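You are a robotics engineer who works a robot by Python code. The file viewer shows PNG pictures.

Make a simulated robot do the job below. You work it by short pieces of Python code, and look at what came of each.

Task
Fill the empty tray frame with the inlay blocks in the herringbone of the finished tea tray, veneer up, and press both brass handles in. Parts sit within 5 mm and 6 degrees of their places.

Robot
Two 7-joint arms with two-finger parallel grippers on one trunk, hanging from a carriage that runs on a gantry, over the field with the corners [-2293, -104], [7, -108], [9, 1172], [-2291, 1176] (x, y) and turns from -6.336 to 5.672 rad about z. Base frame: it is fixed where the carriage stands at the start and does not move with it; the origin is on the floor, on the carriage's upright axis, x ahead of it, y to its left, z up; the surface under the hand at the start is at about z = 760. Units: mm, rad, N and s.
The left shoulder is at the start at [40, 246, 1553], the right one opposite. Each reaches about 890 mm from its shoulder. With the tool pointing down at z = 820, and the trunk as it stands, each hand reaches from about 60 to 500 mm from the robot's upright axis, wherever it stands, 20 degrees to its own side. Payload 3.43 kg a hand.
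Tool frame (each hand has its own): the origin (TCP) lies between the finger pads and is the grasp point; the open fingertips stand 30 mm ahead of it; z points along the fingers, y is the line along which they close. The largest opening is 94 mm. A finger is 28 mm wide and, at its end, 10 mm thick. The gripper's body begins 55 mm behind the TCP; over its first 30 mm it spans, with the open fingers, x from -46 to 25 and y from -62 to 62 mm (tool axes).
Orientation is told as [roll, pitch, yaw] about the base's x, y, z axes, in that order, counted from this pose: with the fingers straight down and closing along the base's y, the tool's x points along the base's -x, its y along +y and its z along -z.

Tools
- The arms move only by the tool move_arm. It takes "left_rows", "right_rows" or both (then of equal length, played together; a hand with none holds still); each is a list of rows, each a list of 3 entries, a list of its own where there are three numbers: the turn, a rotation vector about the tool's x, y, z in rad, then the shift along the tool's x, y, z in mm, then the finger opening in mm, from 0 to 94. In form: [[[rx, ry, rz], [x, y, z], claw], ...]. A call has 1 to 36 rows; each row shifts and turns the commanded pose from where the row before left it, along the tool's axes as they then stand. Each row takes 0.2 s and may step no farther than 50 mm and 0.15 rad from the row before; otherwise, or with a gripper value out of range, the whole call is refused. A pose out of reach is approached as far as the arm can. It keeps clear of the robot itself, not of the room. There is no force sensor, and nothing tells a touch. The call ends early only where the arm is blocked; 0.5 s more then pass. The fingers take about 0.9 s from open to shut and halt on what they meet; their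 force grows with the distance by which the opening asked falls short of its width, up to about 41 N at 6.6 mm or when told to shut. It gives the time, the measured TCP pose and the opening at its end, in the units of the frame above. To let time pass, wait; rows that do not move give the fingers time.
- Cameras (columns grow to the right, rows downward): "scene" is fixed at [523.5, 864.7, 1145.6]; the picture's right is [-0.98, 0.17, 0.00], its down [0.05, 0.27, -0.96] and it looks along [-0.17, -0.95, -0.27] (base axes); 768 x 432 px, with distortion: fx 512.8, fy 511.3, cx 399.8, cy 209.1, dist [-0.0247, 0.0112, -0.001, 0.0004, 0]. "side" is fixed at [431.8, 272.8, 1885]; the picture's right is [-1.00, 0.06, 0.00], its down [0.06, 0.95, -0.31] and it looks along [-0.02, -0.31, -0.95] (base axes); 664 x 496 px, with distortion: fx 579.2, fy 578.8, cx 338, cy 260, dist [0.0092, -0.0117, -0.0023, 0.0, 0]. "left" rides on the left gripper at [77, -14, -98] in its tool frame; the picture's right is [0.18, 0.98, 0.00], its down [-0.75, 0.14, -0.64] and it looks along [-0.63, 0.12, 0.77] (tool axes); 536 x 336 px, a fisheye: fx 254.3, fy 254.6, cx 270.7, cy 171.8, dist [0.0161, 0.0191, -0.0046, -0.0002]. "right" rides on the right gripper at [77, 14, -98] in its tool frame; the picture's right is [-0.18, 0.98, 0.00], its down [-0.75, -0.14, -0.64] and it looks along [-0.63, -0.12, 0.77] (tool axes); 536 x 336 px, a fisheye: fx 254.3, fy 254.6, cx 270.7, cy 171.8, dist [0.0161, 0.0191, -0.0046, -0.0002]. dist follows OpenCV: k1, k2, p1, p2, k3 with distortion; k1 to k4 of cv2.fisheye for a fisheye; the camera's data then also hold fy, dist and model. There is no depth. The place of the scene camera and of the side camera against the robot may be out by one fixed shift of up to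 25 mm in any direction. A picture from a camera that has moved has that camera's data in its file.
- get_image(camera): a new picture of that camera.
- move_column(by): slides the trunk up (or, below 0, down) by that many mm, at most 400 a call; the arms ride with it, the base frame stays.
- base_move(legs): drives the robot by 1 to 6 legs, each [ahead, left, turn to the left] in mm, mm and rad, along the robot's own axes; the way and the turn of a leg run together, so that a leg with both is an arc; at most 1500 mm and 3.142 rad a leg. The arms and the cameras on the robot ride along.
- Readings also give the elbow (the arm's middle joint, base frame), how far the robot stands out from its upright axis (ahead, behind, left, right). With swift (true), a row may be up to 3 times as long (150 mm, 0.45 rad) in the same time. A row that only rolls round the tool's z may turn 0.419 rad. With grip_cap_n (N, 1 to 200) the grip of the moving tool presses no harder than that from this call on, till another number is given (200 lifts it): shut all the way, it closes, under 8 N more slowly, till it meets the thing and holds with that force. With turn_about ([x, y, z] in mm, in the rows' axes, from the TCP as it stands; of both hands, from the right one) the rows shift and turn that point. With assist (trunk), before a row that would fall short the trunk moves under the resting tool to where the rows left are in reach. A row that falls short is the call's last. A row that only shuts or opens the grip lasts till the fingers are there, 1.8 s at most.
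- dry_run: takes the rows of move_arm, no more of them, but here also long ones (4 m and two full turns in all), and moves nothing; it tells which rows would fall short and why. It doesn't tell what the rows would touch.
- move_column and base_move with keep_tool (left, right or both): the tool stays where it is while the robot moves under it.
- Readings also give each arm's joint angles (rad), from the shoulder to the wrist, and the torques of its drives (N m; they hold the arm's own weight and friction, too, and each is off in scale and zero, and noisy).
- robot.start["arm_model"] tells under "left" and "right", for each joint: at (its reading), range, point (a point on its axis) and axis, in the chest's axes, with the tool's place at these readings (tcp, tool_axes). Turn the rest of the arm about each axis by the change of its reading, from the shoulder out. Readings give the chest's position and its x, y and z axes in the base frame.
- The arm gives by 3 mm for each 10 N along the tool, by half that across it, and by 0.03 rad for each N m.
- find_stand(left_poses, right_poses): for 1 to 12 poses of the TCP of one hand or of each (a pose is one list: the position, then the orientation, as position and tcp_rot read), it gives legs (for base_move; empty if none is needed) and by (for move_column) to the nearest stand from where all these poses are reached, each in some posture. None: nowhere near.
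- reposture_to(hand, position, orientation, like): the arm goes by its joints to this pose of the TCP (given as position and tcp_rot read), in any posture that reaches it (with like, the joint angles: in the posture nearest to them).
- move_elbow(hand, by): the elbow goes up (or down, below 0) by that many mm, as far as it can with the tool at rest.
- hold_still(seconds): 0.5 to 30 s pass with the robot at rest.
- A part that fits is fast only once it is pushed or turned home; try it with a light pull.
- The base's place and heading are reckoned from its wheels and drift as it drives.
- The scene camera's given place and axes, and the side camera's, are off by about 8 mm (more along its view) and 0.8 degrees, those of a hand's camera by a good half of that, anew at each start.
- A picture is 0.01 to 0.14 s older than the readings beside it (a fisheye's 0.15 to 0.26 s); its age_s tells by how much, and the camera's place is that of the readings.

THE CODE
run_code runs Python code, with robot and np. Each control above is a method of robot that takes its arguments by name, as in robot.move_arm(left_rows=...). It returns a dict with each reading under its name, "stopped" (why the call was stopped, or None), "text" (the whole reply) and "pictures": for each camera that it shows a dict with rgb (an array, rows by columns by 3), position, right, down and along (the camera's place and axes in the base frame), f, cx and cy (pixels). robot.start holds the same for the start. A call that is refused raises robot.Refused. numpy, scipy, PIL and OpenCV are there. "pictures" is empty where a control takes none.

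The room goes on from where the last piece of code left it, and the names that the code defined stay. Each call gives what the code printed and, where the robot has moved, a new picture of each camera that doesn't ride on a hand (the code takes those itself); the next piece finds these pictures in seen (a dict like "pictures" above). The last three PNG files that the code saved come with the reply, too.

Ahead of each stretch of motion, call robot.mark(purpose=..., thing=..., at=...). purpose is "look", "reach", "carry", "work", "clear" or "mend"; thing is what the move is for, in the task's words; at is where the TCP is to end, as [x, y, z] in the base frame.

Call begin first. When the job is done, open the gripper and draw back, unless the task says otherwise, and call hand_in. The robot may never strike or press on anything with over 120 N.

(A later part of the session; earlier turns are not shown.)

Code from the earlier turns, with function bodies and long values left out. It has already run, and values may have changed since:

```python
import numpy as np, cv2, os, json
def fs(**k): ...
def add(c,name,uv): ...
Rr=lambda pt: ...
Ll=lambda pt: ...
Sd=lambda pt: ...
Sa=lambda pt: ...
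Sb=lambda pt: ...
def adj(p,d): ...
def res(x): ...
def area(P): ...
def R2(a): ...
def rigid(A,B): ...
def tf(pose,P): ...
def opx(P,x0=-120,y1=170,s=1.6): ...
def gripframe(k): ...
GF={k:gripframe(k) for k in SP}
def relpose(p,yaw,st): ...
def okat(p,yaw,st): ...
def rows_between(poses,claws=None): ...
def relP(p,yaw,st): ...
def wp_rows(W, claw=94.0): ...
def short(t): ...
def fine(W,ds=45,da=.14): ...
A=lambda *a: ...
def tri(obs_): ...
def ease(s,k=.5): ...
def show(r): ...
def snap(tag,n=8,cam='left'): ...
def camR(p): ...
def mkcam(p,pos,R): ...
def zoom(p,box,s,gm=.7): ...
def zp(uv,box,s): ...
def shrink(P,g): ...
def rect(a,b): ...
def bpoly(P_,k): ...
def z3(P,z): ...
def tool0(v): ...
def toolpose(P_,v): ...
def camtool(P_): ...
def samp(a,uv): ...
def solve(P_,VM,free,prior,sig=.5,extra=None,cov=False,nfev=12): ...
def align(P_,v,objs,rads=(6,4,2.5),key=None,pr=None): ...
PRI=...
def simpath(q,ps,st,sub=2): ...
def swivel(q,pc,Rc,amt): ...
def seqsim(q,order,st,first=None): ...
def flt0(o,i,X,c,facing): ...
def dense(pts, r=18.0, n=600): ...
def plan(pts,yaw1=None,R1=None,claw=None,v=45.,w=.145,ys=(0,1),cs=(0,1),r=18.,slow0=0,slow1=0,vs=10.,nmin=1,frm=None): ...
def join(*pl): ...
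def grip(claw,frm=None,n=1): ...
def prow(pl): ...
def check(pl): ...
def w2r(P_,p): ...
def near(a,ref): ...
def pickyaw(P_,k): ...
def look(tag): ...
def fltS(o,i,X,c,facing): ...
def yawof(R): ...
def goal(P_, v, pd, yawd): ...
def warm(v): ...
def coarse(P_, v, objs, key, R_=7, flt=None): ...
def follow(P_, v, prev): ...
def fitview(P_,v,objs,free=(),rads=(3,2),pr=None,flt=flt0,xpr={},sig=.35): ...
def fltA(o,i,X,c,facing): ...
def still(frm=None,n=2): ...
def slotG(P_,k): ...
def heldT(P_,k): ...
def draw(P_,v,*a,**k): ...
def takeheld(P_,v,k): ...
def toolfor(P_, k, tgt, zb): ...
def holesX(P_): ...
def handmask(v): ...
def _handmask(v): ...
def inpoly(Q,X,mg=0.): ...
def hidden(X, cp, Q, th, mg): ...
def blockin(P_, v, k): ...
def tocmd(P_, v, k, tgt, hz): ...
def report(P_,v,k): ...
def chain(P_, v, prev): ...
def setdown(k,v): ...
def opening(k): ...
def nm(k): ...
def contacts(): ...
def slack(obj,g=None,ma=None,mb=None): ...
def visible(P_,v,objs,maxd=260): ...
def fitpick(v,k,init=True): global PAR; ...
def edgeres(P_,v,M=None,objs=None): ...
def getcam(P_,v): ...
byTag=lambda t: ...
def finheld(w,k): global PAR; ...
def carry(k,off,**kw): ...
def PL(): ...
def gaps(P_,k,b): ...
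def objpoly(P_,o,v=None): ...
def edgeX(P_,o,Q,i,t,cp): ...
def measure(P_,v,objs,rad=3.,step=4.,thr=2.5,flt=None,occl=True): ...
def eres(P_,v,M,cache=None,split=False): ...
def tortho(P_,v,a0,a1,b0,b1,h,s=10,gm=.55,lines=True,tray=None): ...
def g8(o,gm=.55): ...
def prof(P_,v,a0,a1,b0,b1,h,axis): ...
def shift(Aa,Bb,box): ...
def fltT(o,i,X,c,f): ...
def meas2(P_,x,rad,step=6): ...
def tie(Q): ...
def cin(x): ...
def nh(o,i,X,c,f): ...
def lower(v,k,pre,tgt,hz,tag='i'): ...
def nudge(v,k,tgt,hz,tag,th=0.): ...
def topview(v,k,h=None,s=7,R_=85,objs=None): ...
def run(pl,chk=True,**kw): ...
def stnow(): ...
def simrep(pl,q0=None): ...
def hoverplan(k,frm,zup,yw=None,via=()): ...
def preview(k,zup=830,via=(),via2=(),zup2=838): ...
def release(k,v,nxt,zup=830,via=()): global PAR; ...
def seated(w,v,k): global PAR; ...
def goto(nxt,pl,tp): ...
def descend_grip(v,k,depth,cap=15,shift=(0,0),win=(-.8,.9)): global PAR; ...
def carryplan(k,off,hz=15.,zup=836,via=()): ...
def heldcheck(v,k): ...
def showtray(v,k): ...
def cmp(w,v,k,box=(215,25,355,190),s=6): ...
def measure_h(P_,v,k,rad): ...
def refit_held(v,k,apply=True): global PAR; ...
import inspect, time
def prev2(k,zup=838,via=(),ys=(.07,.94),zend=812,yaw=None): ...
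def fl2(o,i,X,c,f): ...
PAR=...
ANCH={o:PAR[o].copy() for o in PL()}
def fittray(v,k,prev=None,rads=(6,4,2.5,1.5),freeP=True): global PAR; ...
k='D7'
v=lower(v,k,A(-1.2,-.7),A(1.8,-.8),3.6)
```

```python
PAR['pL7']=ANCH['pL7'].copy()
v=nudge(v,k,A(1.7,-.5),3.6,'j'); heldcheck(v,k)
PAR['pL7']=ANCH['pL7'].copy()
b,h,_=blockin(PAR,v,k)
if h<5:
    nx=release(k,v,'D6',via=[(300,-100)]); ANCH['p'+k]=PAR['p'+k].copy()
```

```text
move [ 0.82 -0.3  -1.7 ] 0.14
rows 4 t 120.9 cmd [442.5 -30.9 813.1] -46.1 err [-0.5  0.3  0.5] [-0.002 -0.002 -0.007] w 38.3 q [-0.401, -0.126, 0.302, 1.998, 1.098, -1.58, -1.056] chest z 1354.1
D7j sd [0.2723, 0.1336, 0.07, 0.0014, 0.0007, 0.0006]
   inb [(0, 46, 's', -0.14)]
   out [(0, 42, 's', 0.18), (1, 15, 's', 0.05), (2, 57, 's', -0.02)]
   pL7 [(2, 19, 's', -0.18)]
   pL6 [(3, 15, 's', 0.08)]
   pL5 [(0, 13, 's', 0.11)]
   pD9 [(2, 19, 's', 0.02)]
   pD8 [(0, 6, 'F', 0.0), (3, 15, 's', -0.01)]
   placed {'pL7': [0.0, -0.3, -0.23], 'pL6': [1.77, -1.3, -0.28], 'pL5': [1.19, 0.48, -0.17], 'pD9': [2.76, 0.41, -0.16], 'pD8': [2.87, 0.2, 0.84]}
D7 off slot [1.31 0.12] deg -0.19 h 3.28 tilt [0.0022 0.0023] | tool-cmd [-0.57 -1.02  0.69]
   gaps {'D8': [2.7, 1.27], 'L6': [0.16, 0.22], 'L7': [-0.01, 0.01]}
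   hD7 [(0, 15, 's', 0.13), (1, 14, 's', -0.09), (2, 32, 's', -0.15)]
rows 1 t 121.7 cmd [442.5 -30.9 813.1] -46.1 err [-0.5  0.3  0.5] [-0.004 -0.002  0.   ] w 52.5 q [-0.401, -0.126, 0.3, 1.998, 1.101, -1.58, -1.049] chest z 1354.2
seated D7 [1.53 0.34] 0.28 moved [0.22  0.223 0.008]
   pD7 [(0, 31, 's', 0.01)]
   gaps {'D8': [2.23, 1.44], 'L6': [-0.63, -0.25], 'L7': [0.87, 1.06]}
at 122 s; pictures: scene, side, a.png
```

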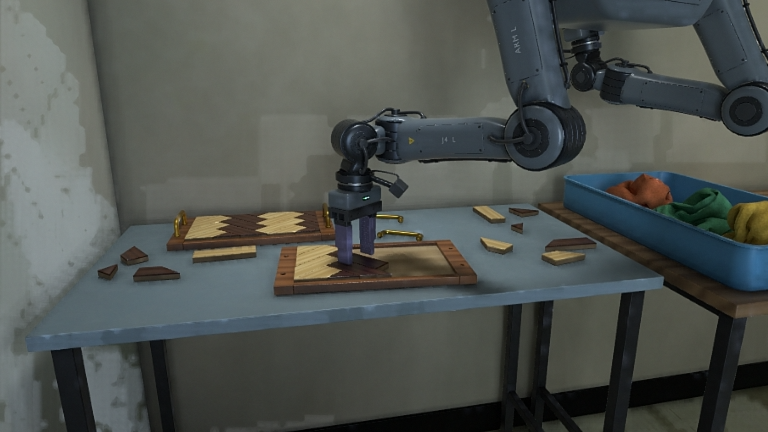

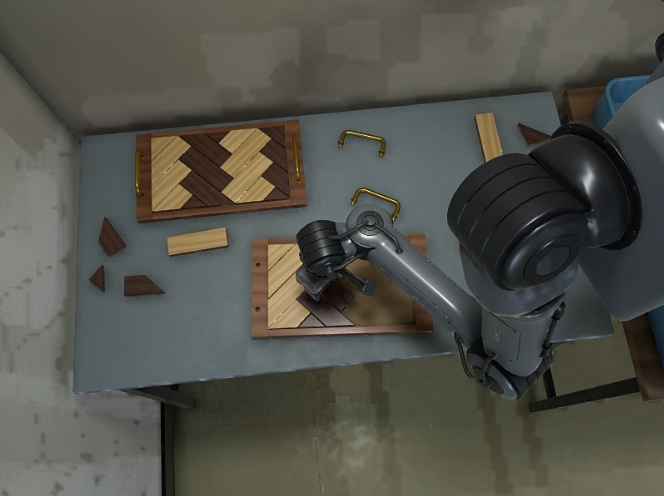

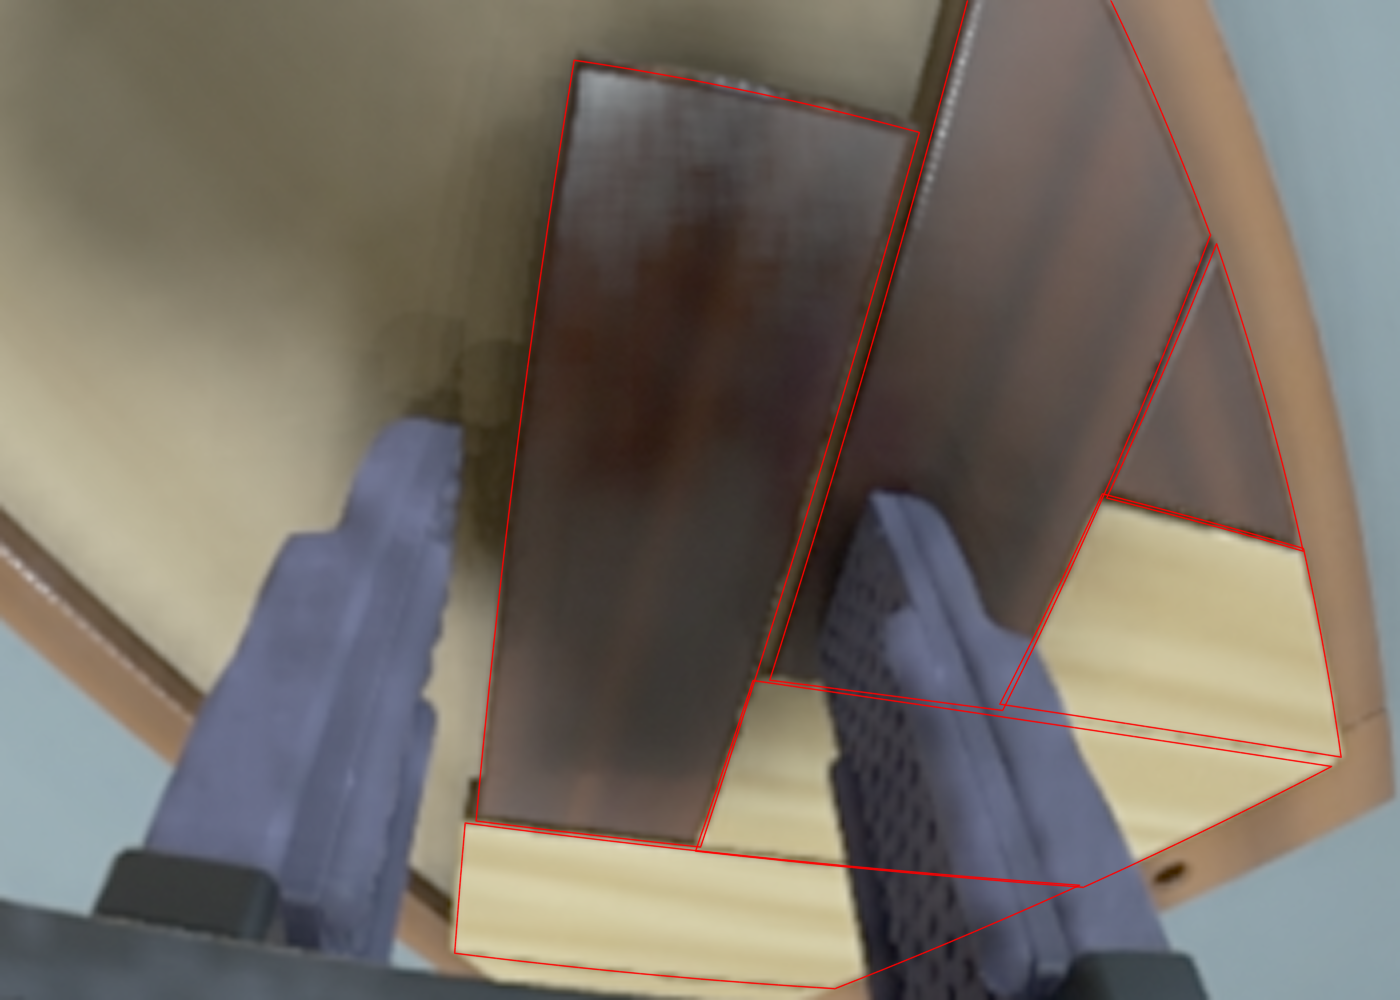

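```python
k='D6'; v=goto(k,*nx); print(PAR['b'+k],np.degrees(pickyaw(PAR,k)),np.degrees(PAR['b'+k][2]+GF[k][1]))
```

```text
rows 18 t 125.4 cmd [-17.  -81.4 810.8] 1.6 err [ 0.   1.5 -0. ] [ 0.001  0.001 -0.003] w 52.5 q [0.091, 0.14, -1.731, 1.758, 1.129, -1.646, 1.812] chest z 1355.2
D6 seen {'bD6': (87, 0.09), 'bD5': (35, 0.1), 'bL3': (24, 0.06)} tool-cmd [0.07 4.89 0.69] rpy [0.0008 0.0016] sd z 0.19
[-16.26536745 -81.08591459   0.82039039] 2.004906831151162 182.00490683115117
at 125 s; pictures: scene, side, b.png
```

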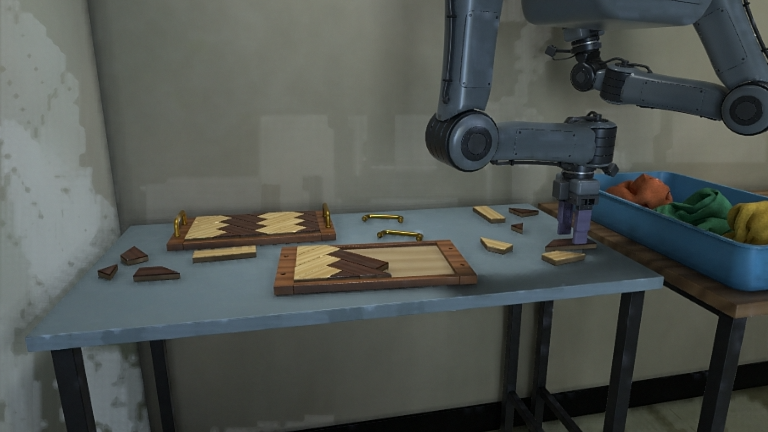

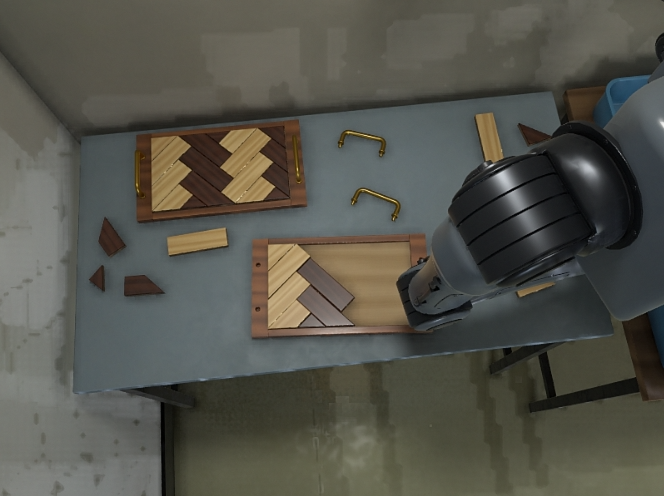

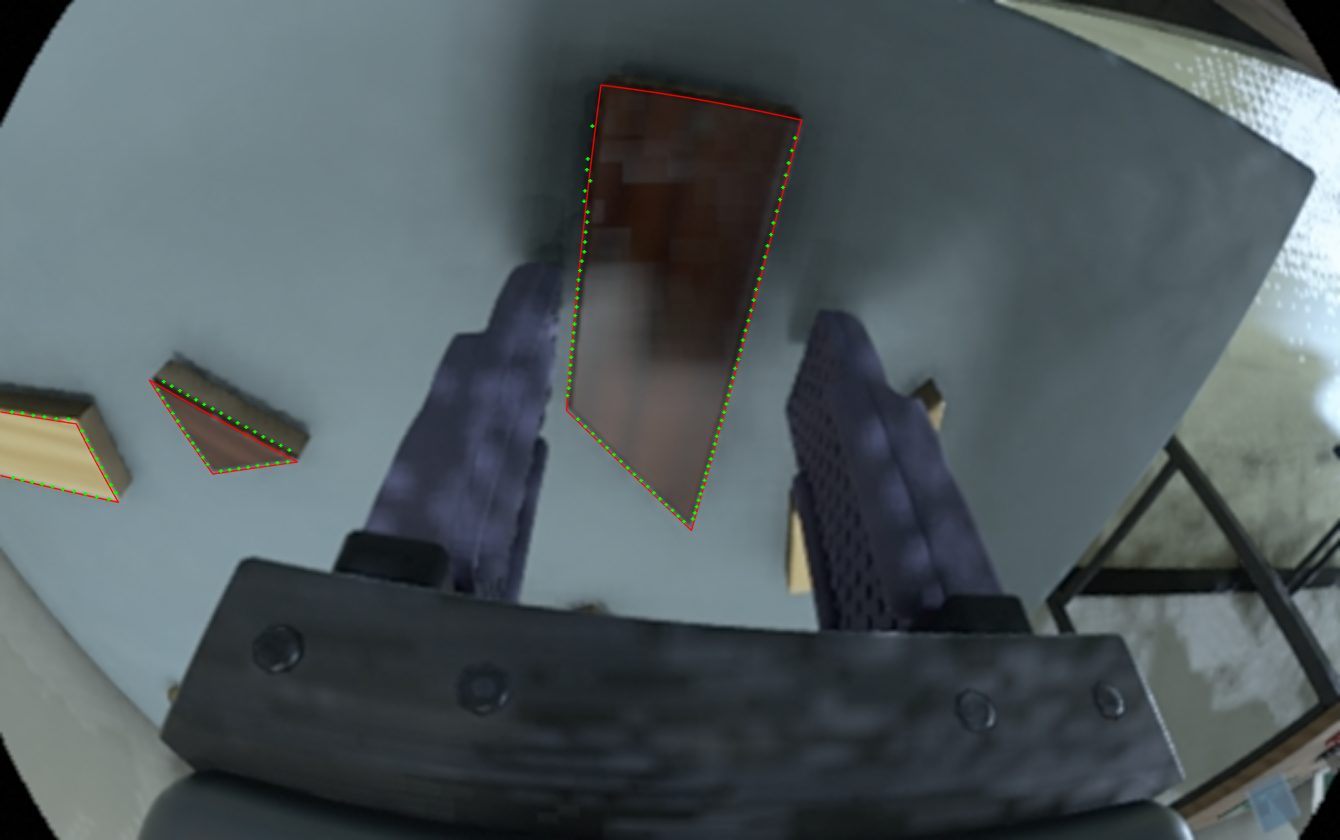

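```python
w=descend_grip(v,k,3.5)
```

```text
move [  0.14  -4.66 -11.19] 0.4
rows 6 t 126.7 cmd [-16.9 -86.1 799.6] 2.0 err [-0.2 -2.1 -0.3] [ 0.001  0.001 -0.01 ] w 52.5 q [0.03, 0.127, -1.649, 1.712, 1.103, -1.593, 1.754] chest z 1355.2
depth 4.13
rows 1 t 128.6 cmd [-16.9 -86.1 799.6] 2.0 err [-0.3 -2.1 -0.3] [ 0.001  0.    -0.008] w 38.6 q [0.031, 0.127, -1.649, 1.71, 1.103, -1.593, 1.756] chest z 1355.2
block moved [-0.08  -3.334 -0.008]
held D6 [ 0.44 -0.48 26.02] depth 3.98
held [ 0.459 -0.525 25.911 -0.     0.001 -0.001] depth 4.09
   hD6 [(0, 31, 's', 0.02), (1, 21, 'F', -0.02), (2, 11, 's', 0.65), (3, 16, 's', 0.02)]
at 129 s; pictures: scene, side, a.png
```

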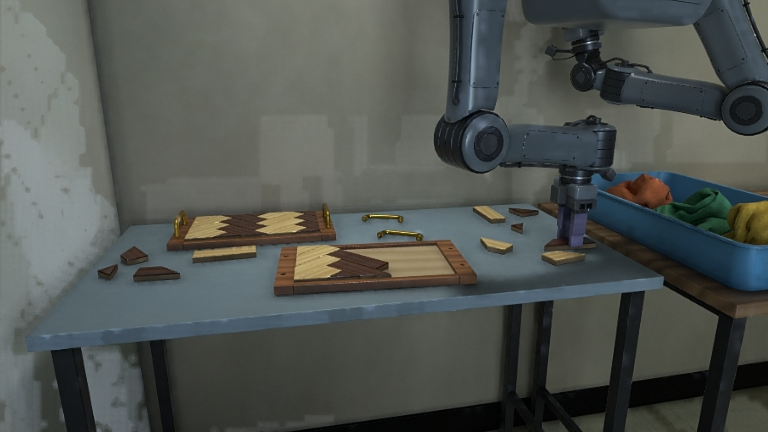

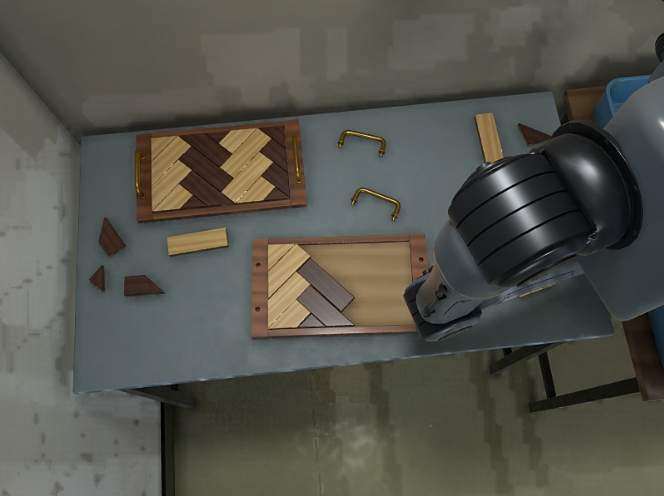

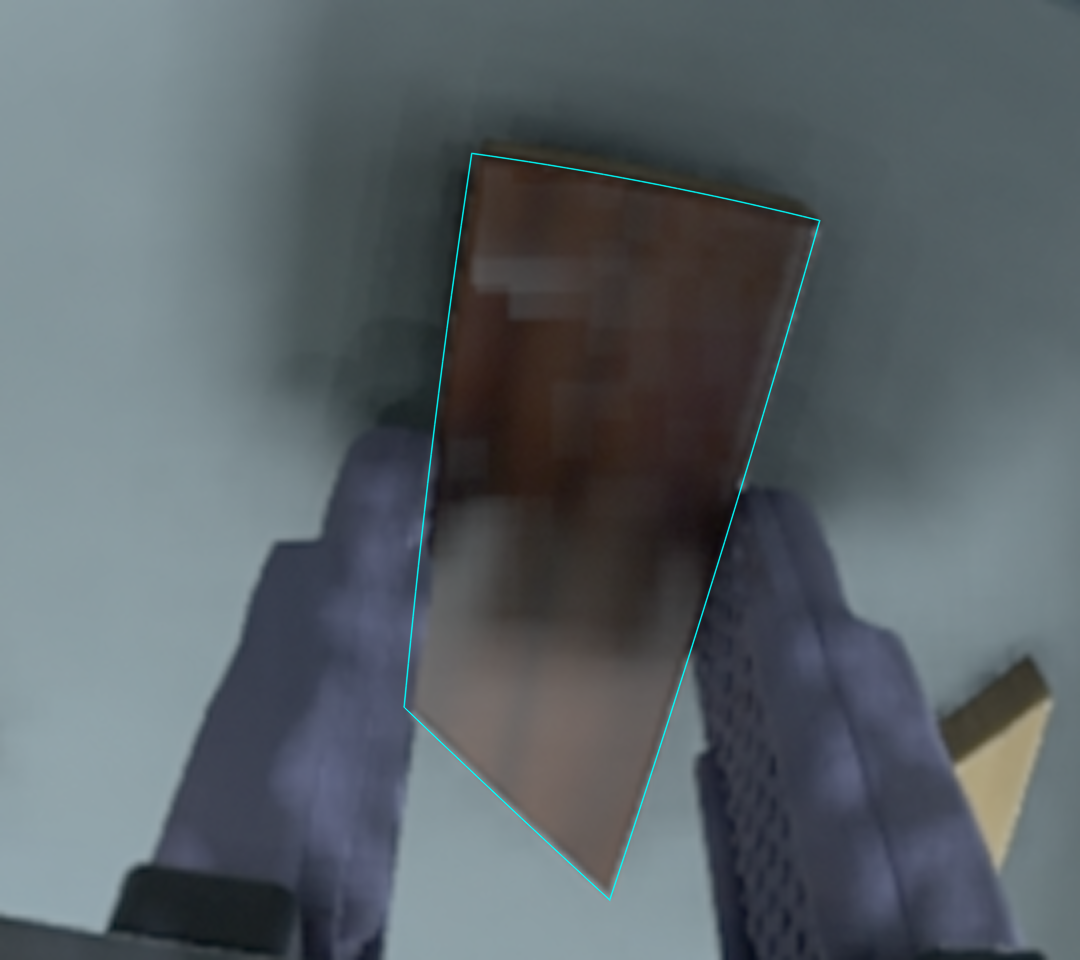

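```python
v=carry(k,A(-3.3,2.2),zup=832,via=[(300,-100)],hz=15.5)
if v is not None:
    fittray(v,k); heldcheck(v,k); showtray(v,k)
```

```text
rows 18 t 132.3 cmd [429.6 -78.3 825. ] -46.6 err [ 1.4  1.6 -1.1] [ 0.002 -0.004 -0.006] w 38.6 q [-0.4, 0.019, 0.105, 2.002, 1.007, -1.637, -0.731] chest z 1353.5
D6h sd [0.2233, 0.1781, 0.1126, 0.0016, 0.0008, 0.0006]
   inb [(0, 33, 's', -0.11)]
   out [(0, 49, 's', 0.08), (1, 27, 's', -0.08), (2, 53, 's', -0.06)]
   pL8 [(0, 5, 's', -0.0)]
   pL7 [(3, 12, 's', 0.09)]
   pL6 [(3, 15, 's', 0.09)]
   pL5 [(0, 13, 's', 0.31)]
   pD9 [(2, 18, 's', 0.02)]
   pD8 [(3, 7, 's', 0.01)]
   pD7 [(0, 9, 'F', 0.01)]
   placed {'pL8': [1.76, -0.56, -0.16], 'pL7': [1.06, -0.9, -0.22], 'pL6': [1.91, -1.3, -0.16], 'pL5': [1.19, 0.52, -0.24], 'pD9': [2.76, 0.39, -0.21], 'pD8': [2.76, 0.33, 0.78], 'pD7': [1.0, -0.2, 0.53]}
D6 off slot [-0.07  2.47] deg -0.34 h 14.73 tilt [-0.0062 -0.0028] | tool-cmd [ 3.14  0.1  -0.77]
   gaps {'-b': [2.95, 3.28], 'D7': [0.35, -0.87], 'L7': [-0.5, -0.59]}
   hD6 [(0, 29, 's', -0.13), (1, 22, 'F', -0.07), (2, 14, 's', -0.65), (3, 16, 's', -0.22)]
at 132 s; pictures: scene, side, a.png
```

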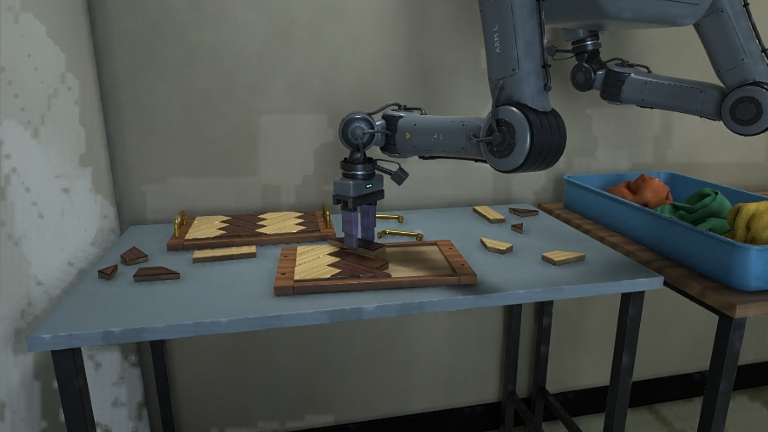

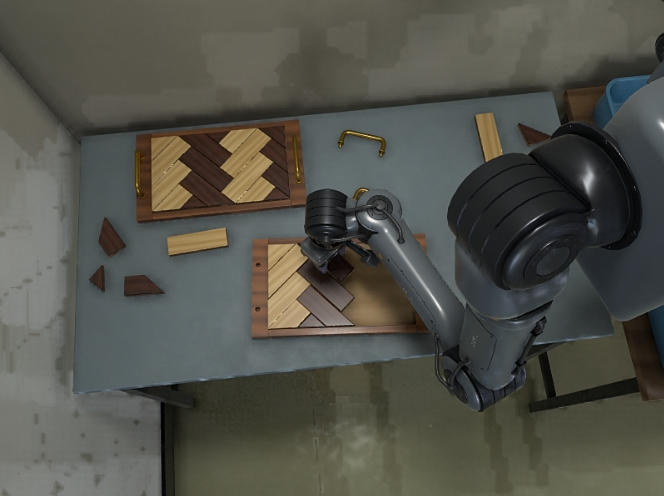

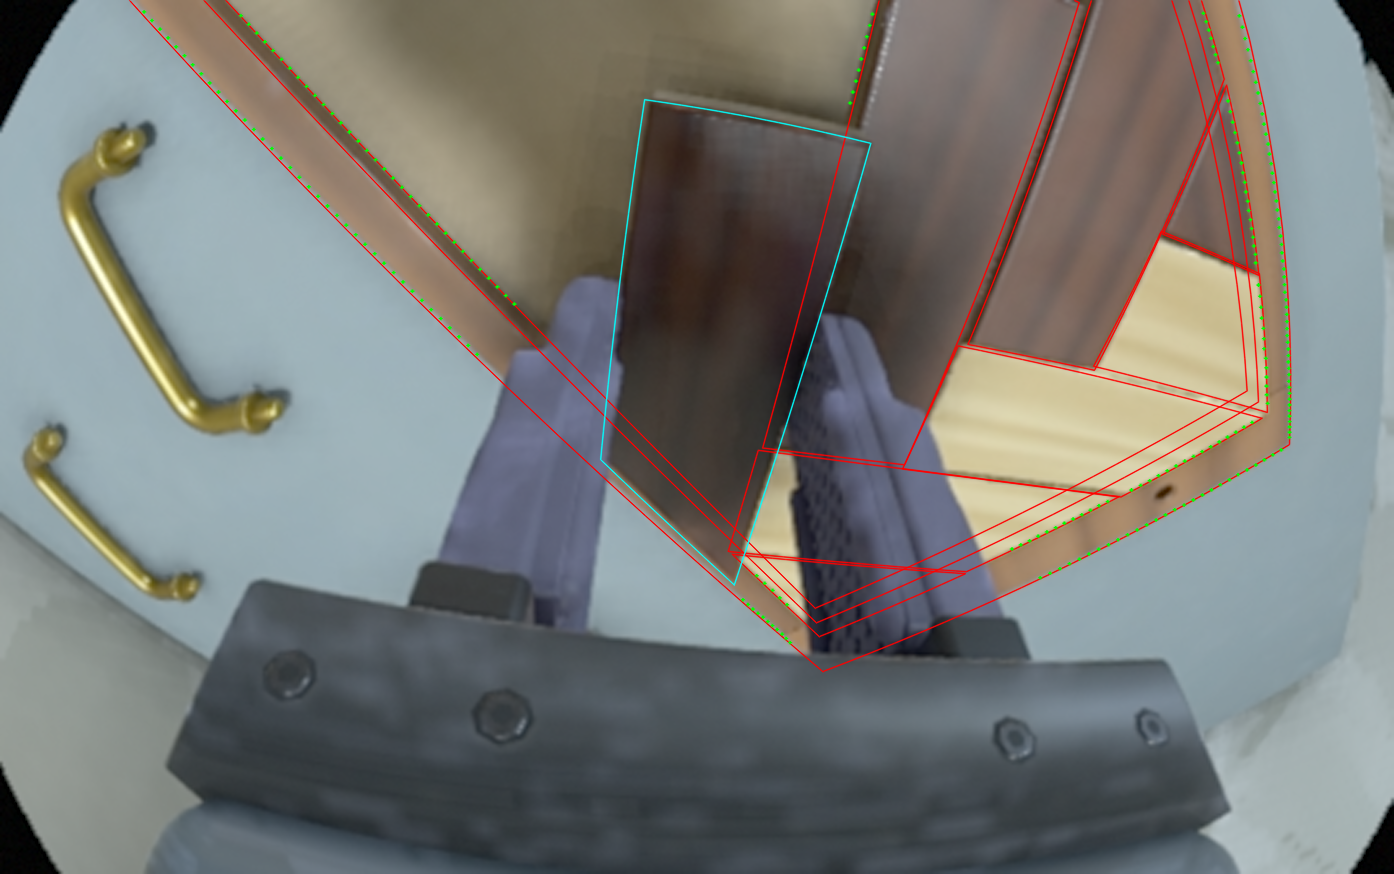

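```python
v=lower(v,k,A(-2.6,1.9),A(1.2,.5),4.3); heldcheck(v,k); showtray(v,k)
preview('D5',via=[(300,-130)],via2=[(300,-130)])
```

```text
move [  1.22  -2.   -10.43] 0.34
rows 12 t 134.8 cmd [430.8 -80.3 814.6] -46.2 err [ 1.9 -0.4  0.2] [ 0.002 -0.004 -0.004] w 38.6 q [-0.375, -0.019, 0.131, 1.965, 0.998, -1.604, -0.754] chest z 1353.5
D6i sd [0.179, 0.136, 0.0944, 0.0012, 0.0007, 0.0005]
   inb [(0, 33, 's', -0.12)]
   out [(0, 66, 's', 0.06), (1, 29, 's', -0.1), (2, 53, 's', -0.06)]
   pL8 [(0, 5, 's', -0.04)]
   pL7 [(3, 11, 's', 0.15)]
   pL6 [(3, 15, 's', 0.12)]
   pL5 [(0, 13, 's', 0.22)]
   pD9 [(2, 19, 's', 0.02)]
   pD8 [(0, 7, 'F', -0.02), (3, 7, 's', 0.0)]
   pD7 [(0, 11, 'F', -0.02), (2, 13, 's', -0.7)]
   placed {'pL8': [1.76, -0.55, -0.13], 'pL7': [1.12, -0.9, -0.26], 'pL6': [2.03, -1.3, -0.2], 'pL5': [1.19, 0.61, -0.21], 'pD9': [2.76, 0.46, -0.28], 'pD8': [2.89, 0.43, 0.85], 'pD7': [0.71, -0.5, 0.3]}
D6 off slot [ 0.81 -1.15] deg 0.21 h 4.52 tilt [-0.0051 -0.0035] | tool-cmd [ 2.74 -1.56 -0.55]
   gaps {'-b': [-0.28, -0.08], 'D7': [1.35, 1.21], 'L7': [0.8, 1.13]}
   hD6 [(0, 27, 's', 0.21), (1, 22, 'F', 0.02), (2, 13, 's', 0.47), (3, 16, 's', -0.16)]
D5 (-114, 0) 18 18 | reach: ok | all: ok 
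     J1 -0.44 J2 -0.00 J3 -1.17..0.12 J4 1.71..2.08 J5 0.61..1.02 J6 -1.69 J7 -0.74..-0.25 err 0 elbow r 255 end [-0.    0.09 -1.15  1.71  0.61 -1.63 -0.27] 
     J1 -0.44 J2 -0.00 J3 -1.18..0.12 J4 1.67..2.08 J5 0.60..1.45 J6 -1.75 J7 -0.74..0.08 err 0 elbow r 250 end [-0.3   0.13 -0.1   1.9   1.45 -1.66 -0.13]
at 135 s; pictures: scene, side, a.png
```

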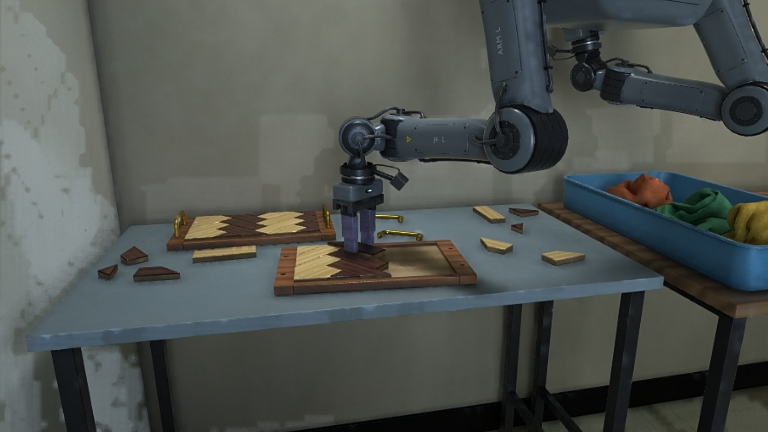

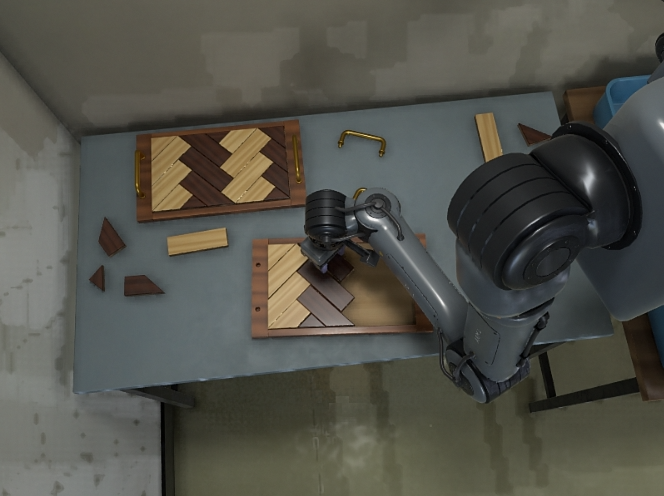

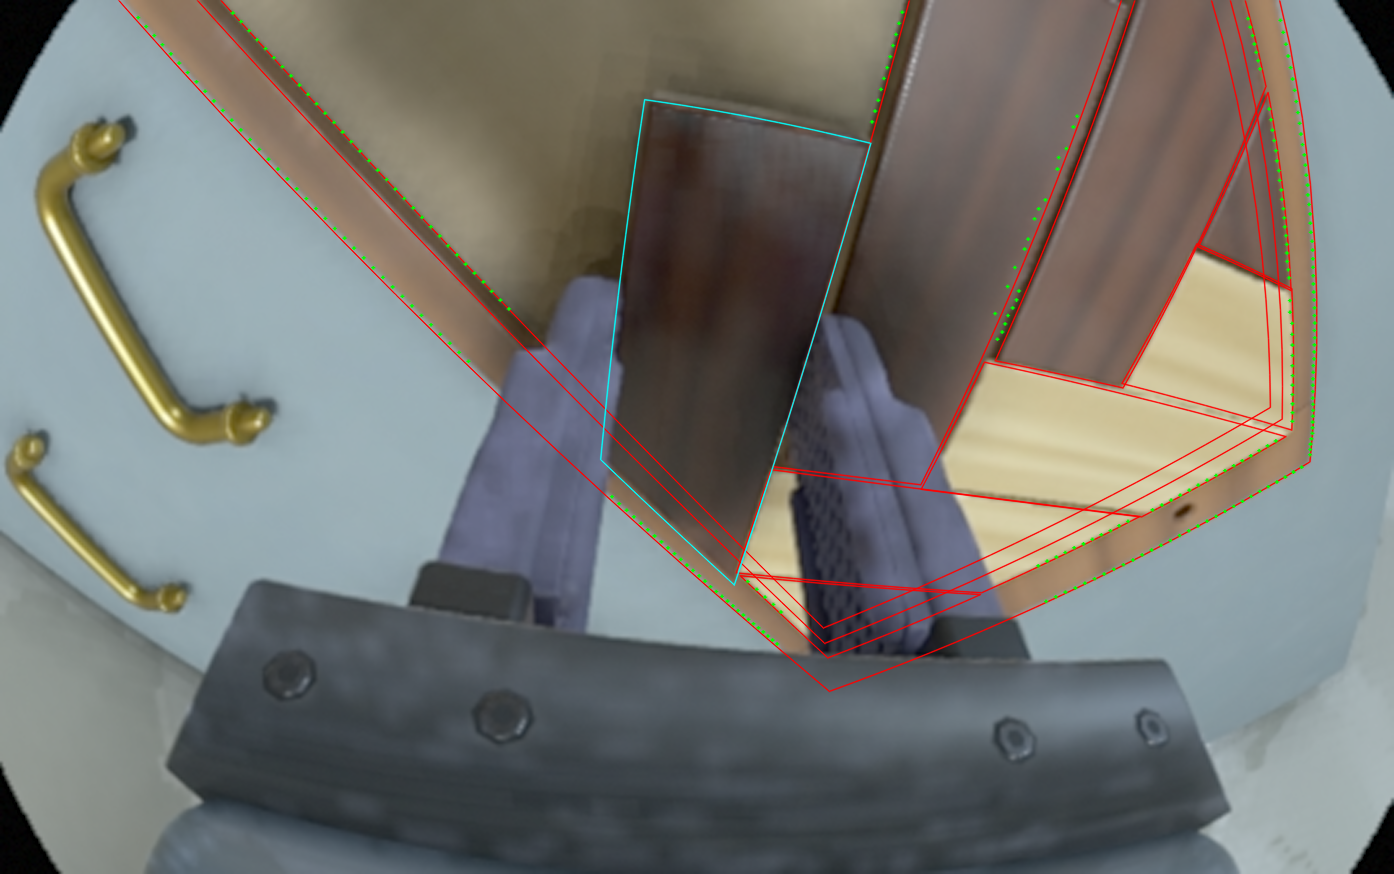

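```python
ANCH['pD7']=np.r_[slotG(PAR,'D7')+A(1.3,.1),.004]; PAR['pD7']=ANCH['pD7'].copy()
v=nudge(v,k,A(1.7,-.6),4.5,'j'); heldcheck(v,k)
b,h,_=blockin(PAR,v,k)
if h<5.4:
    nx=release(k,v,'D5',via=[(300,-130)]); ANCH['p'+k]=PAR['p'+k].copy()
```

```text
move [ 0.91  0.53 -0.02] -0.21
rows 4 t 135.7 cmd [431.7 -79.8 814.6] -46.5 err [ 0.9 -0.8  0.2] [ 0.002 -0.004 -0.   ] w 38.6 q [-0.377, -0.019, 0.131, 1.965, 0.998, -1.604, -0.754] chest z 1353.5
D6j sd [0.173, 0.1329, 0.0933, 0.0012, 0.0007, 0.0005]
   inb [(0, 32, 's', -0.12)]
   out [(0, 66, 's', 0.06), (1, 29, 's', -0.07), (2, 53, 's', -0.04)]
   pL8 [(0, 5, 's', -0.06)]
   pL7 [(3, 11, 's', 0.13)]
   pL6 [(3, 15, 's', 0.13)]
   pL5 [(0, 13, 's', 0.53)]
   pD9 [(2, 19, 's', 0.01)]
   pD8 [(0, 19, 'F', -0.02), (3, 7, 's', -0.0)]
   pD7 [(0, 11, 'F', -0.02), (2, 15, 's', -0.67)]
   placed {'pL8': [1.76, -0.56, -0.14], 'pL7': [1.07, -0.9, -0.25], 'pL6': [1.98, -1.3, -0.19], 'pL5': [1.19, 0.47, -0.3], 'pD9': [2.76, 0.42, -0.32], 'pD8': [3.06, 0.38, 0.73], 'pD7': [0.56, -0.65, 0.17]}
D6 off slot [ 0.72 -1.07] deg 0.22 h 4.51 tilt [-0.0058 -0.0042] | tool-cmd [ 1.73 -2.03 -0.54]
   gaps {'-b': [-0.2, 0.01], 'D7': [1.0, 1.06], 'L7': [0.76, 1.08]}
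   hD6 [(0, 27, 's', 0.11), (1, 22, 'F', 0.03), (2, 13, 's', 0.46), (3, 16, 's', -0.15)]
rows 1 t 136.5 cmd [431.7 -79.8 814.6] -46.5 err [ 0.8 -0.8  0.2] [ 0.001 -0.005  0.002] w 46.3 q [-0.375, -0.019, 0.131, 1.965, 0.998, -1.602, -0.754] chest z 1353.5
seated D6 [ 0.53 -0.9 ] 1.35 moved [-0.195  0.172  0.02 ]
   pD6 [(0, 1, 's', 0.5), (2, 24, 's', 0.01), (3, 17, 's', 0.04)]
   gaps {'-b': [0.13, 1.43], 'D7': [0.43, 2.06], 'L7': [-0.6, 0.51]}
at 137 s; pictures: scene, side, a.png
```

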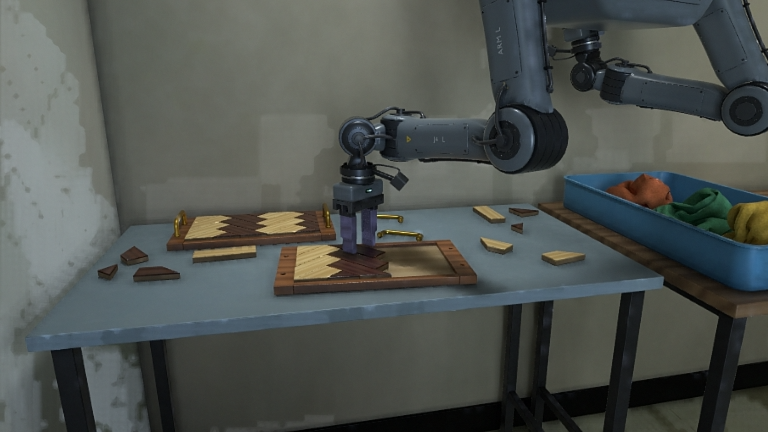

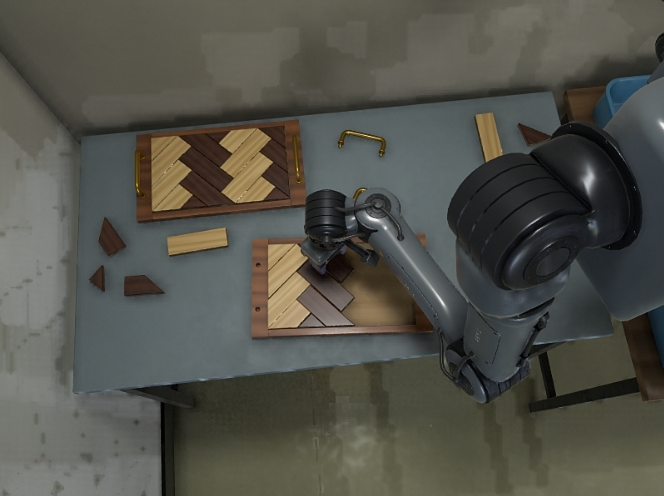

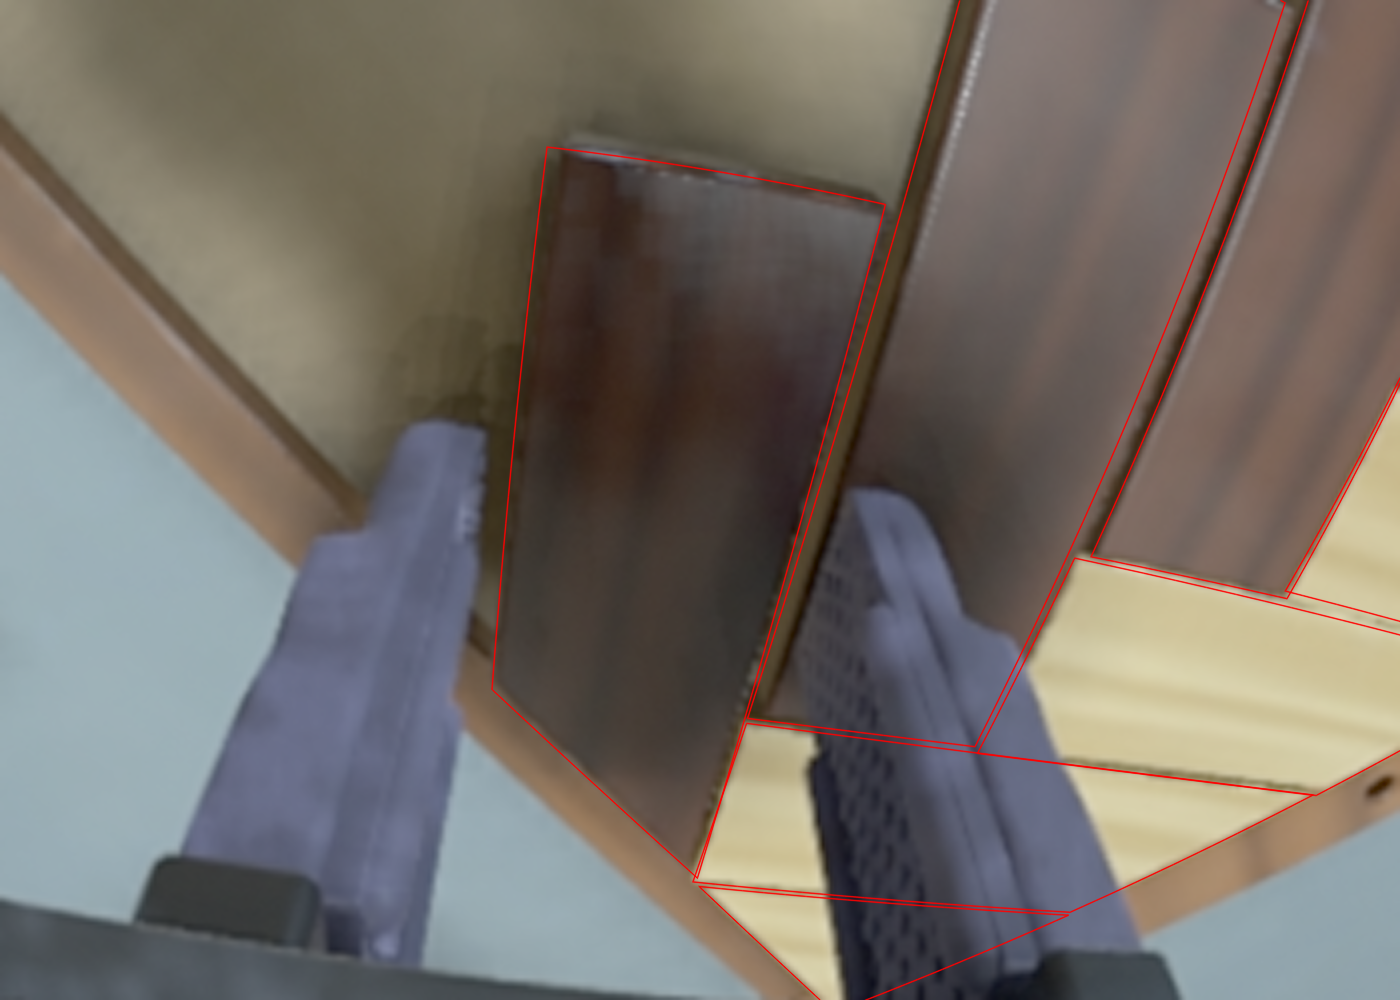

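```python
src=inspect.getsource(measure).replace("seam|=inpoly(Q2,X+no*3,0.)","seam|=inpoly(Q2,X+no*3,0.)|inpoly(Q2,X+no*7,0.)")
exec(src)
def nh(o,i,X,c,f):
    ok=fltT(o,i,X,c,f)
    if o[:2]=='pD' and f>0: ok[:]=False
    return ok
for o,x in dict(D6=(.8,-.9,.004),D7=(1.5,.3,.005),D8=(2.8,.2,.012),L7=(.8,-.9,0),L6=(1.6,-1.2,0),L5=(1.5,.3,0),D9=(2.76,.4,0)).items():
    ANCH['p'+o]=np.r_[slotG(PAR,o)+x[:2],x[2]]; PAR['p'+o]=ANCH['p'+o].copy()
k='D5'; v=goto(k,*nx); print(PAR['b'+k],np.degrees(pickyaw(PAR,k)),np.degrees(PAR['b'+k][2]+GF[k][1]),GF[k])
```

```text
rows 17 t 140.2 cmd [  49.7 -210.6  810.8] -114.5 err [-0.4  0.8  1.6] [ 0.    -0.     0.001] w 43.4 q [-0.009, 0.101, -1.147, 1.717, 0.574, -1.632, -0.239] chest z 1354.3
D5 seen {'bD5': (30, 0.16)} tool-cmd [0.91 2.95 0.39] rpy [ 0.     -0.0008] sd z 1.69
[  50.164158   -210.52673216   -1.99950297] -114.5630815710362 -114.5630815710362 (array([  0.        , -70.71067812]), np.float64(0.0), np.float64(28.284271247461895))
at 140 s; pictures: scene, side, b.png
```

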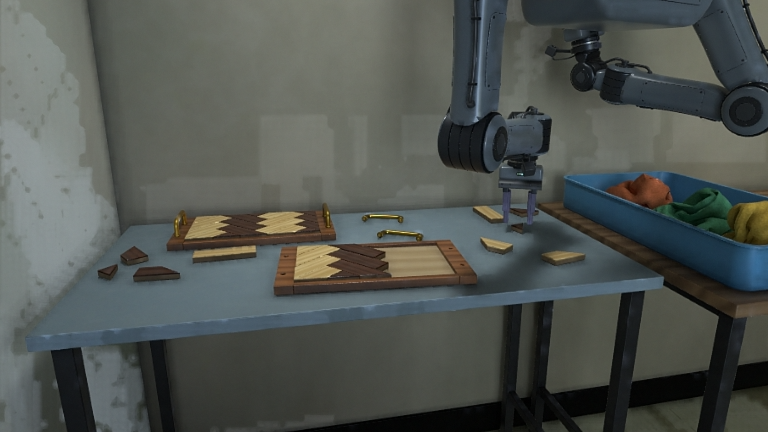

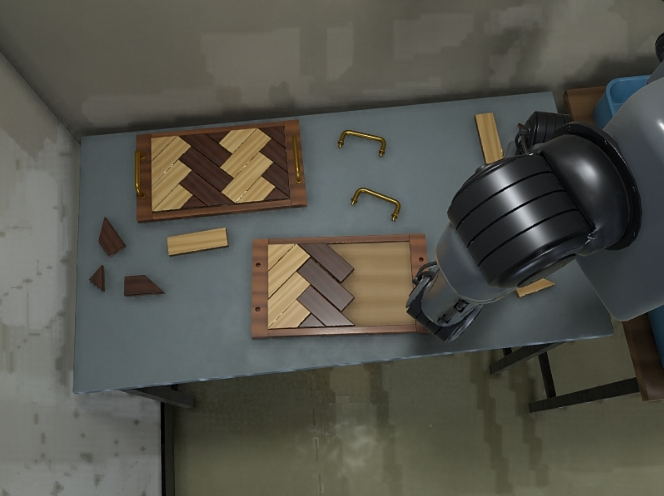

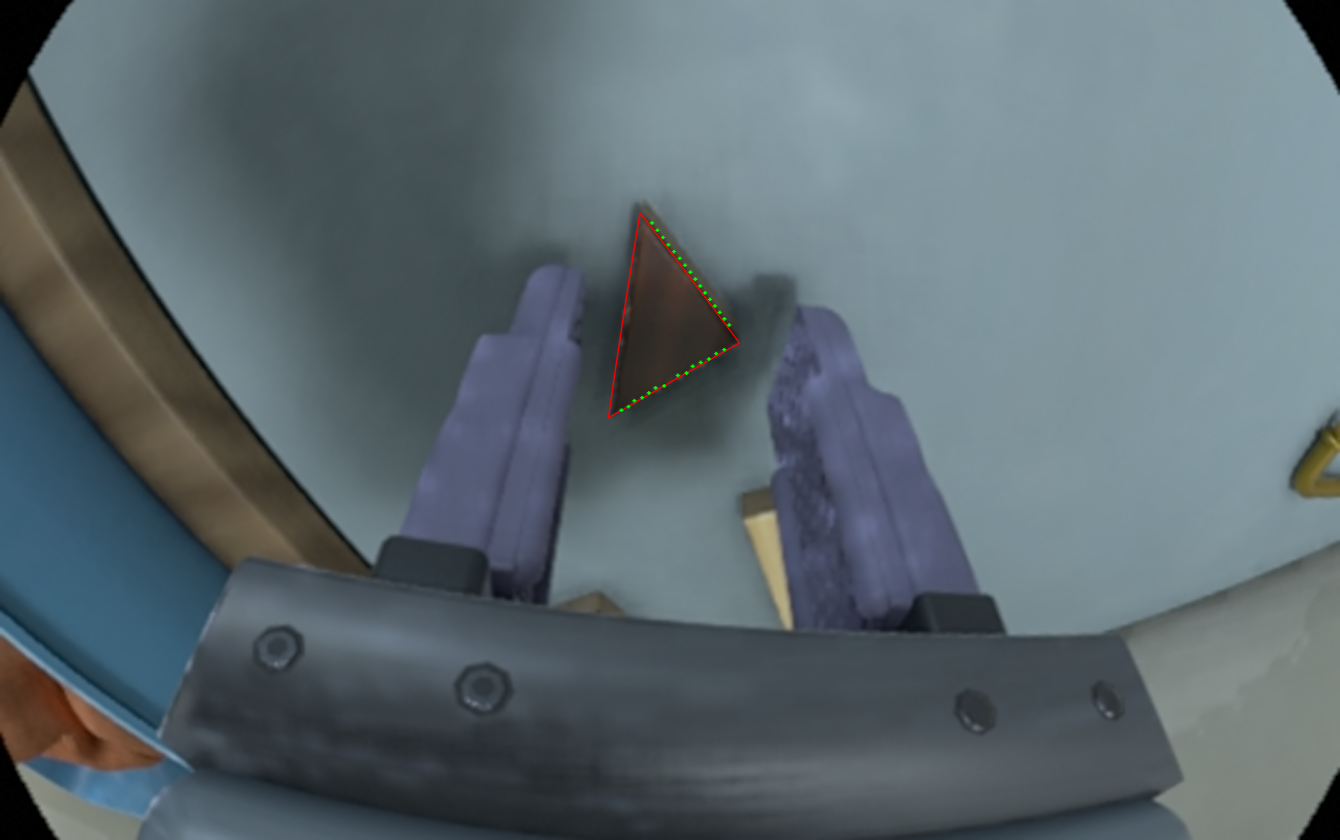

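```python
w=descend_grip(v,k,3.4,win=(-1.6,1.6))
```

```text
move [ -0.92  -2.98 -10.79] -0.17
rows 6 t 141.5 cmd [  48.8 -213.5  800. ] -114.6 err [ 2.4 -0.1  0.9] [-0.001 -0.003 -0.002] w 43.4 q [-0.023, 0.08, -1.121, 1.676, 0.56, -1.597, -0.26] chest z 1354.3
depth 2.91
rows 1 t 143.6 cmd [  48.8 -213.5  800. ] -114.6 err [2.4 0.  0.8] [-0.002 -0.005 -0.002] w 26.0 q [-0.023, 0.08, -1.121, 1.676, 0.559, -1.597, -0.26] chest z 1354.3
block moved [ 0.383  0.01  -0.012]
held D5 [ 0.67 -0.44 27.08] depth 2.92
held [ 0.644 -0.408 27.084  0.    -0.001 -0.   ] depth 2.92
   hD5 [(0, 13, 's', -0.01), (1, 17, 'F', 0.01)]
at 144 s; pictures: scene, side, a.png
```

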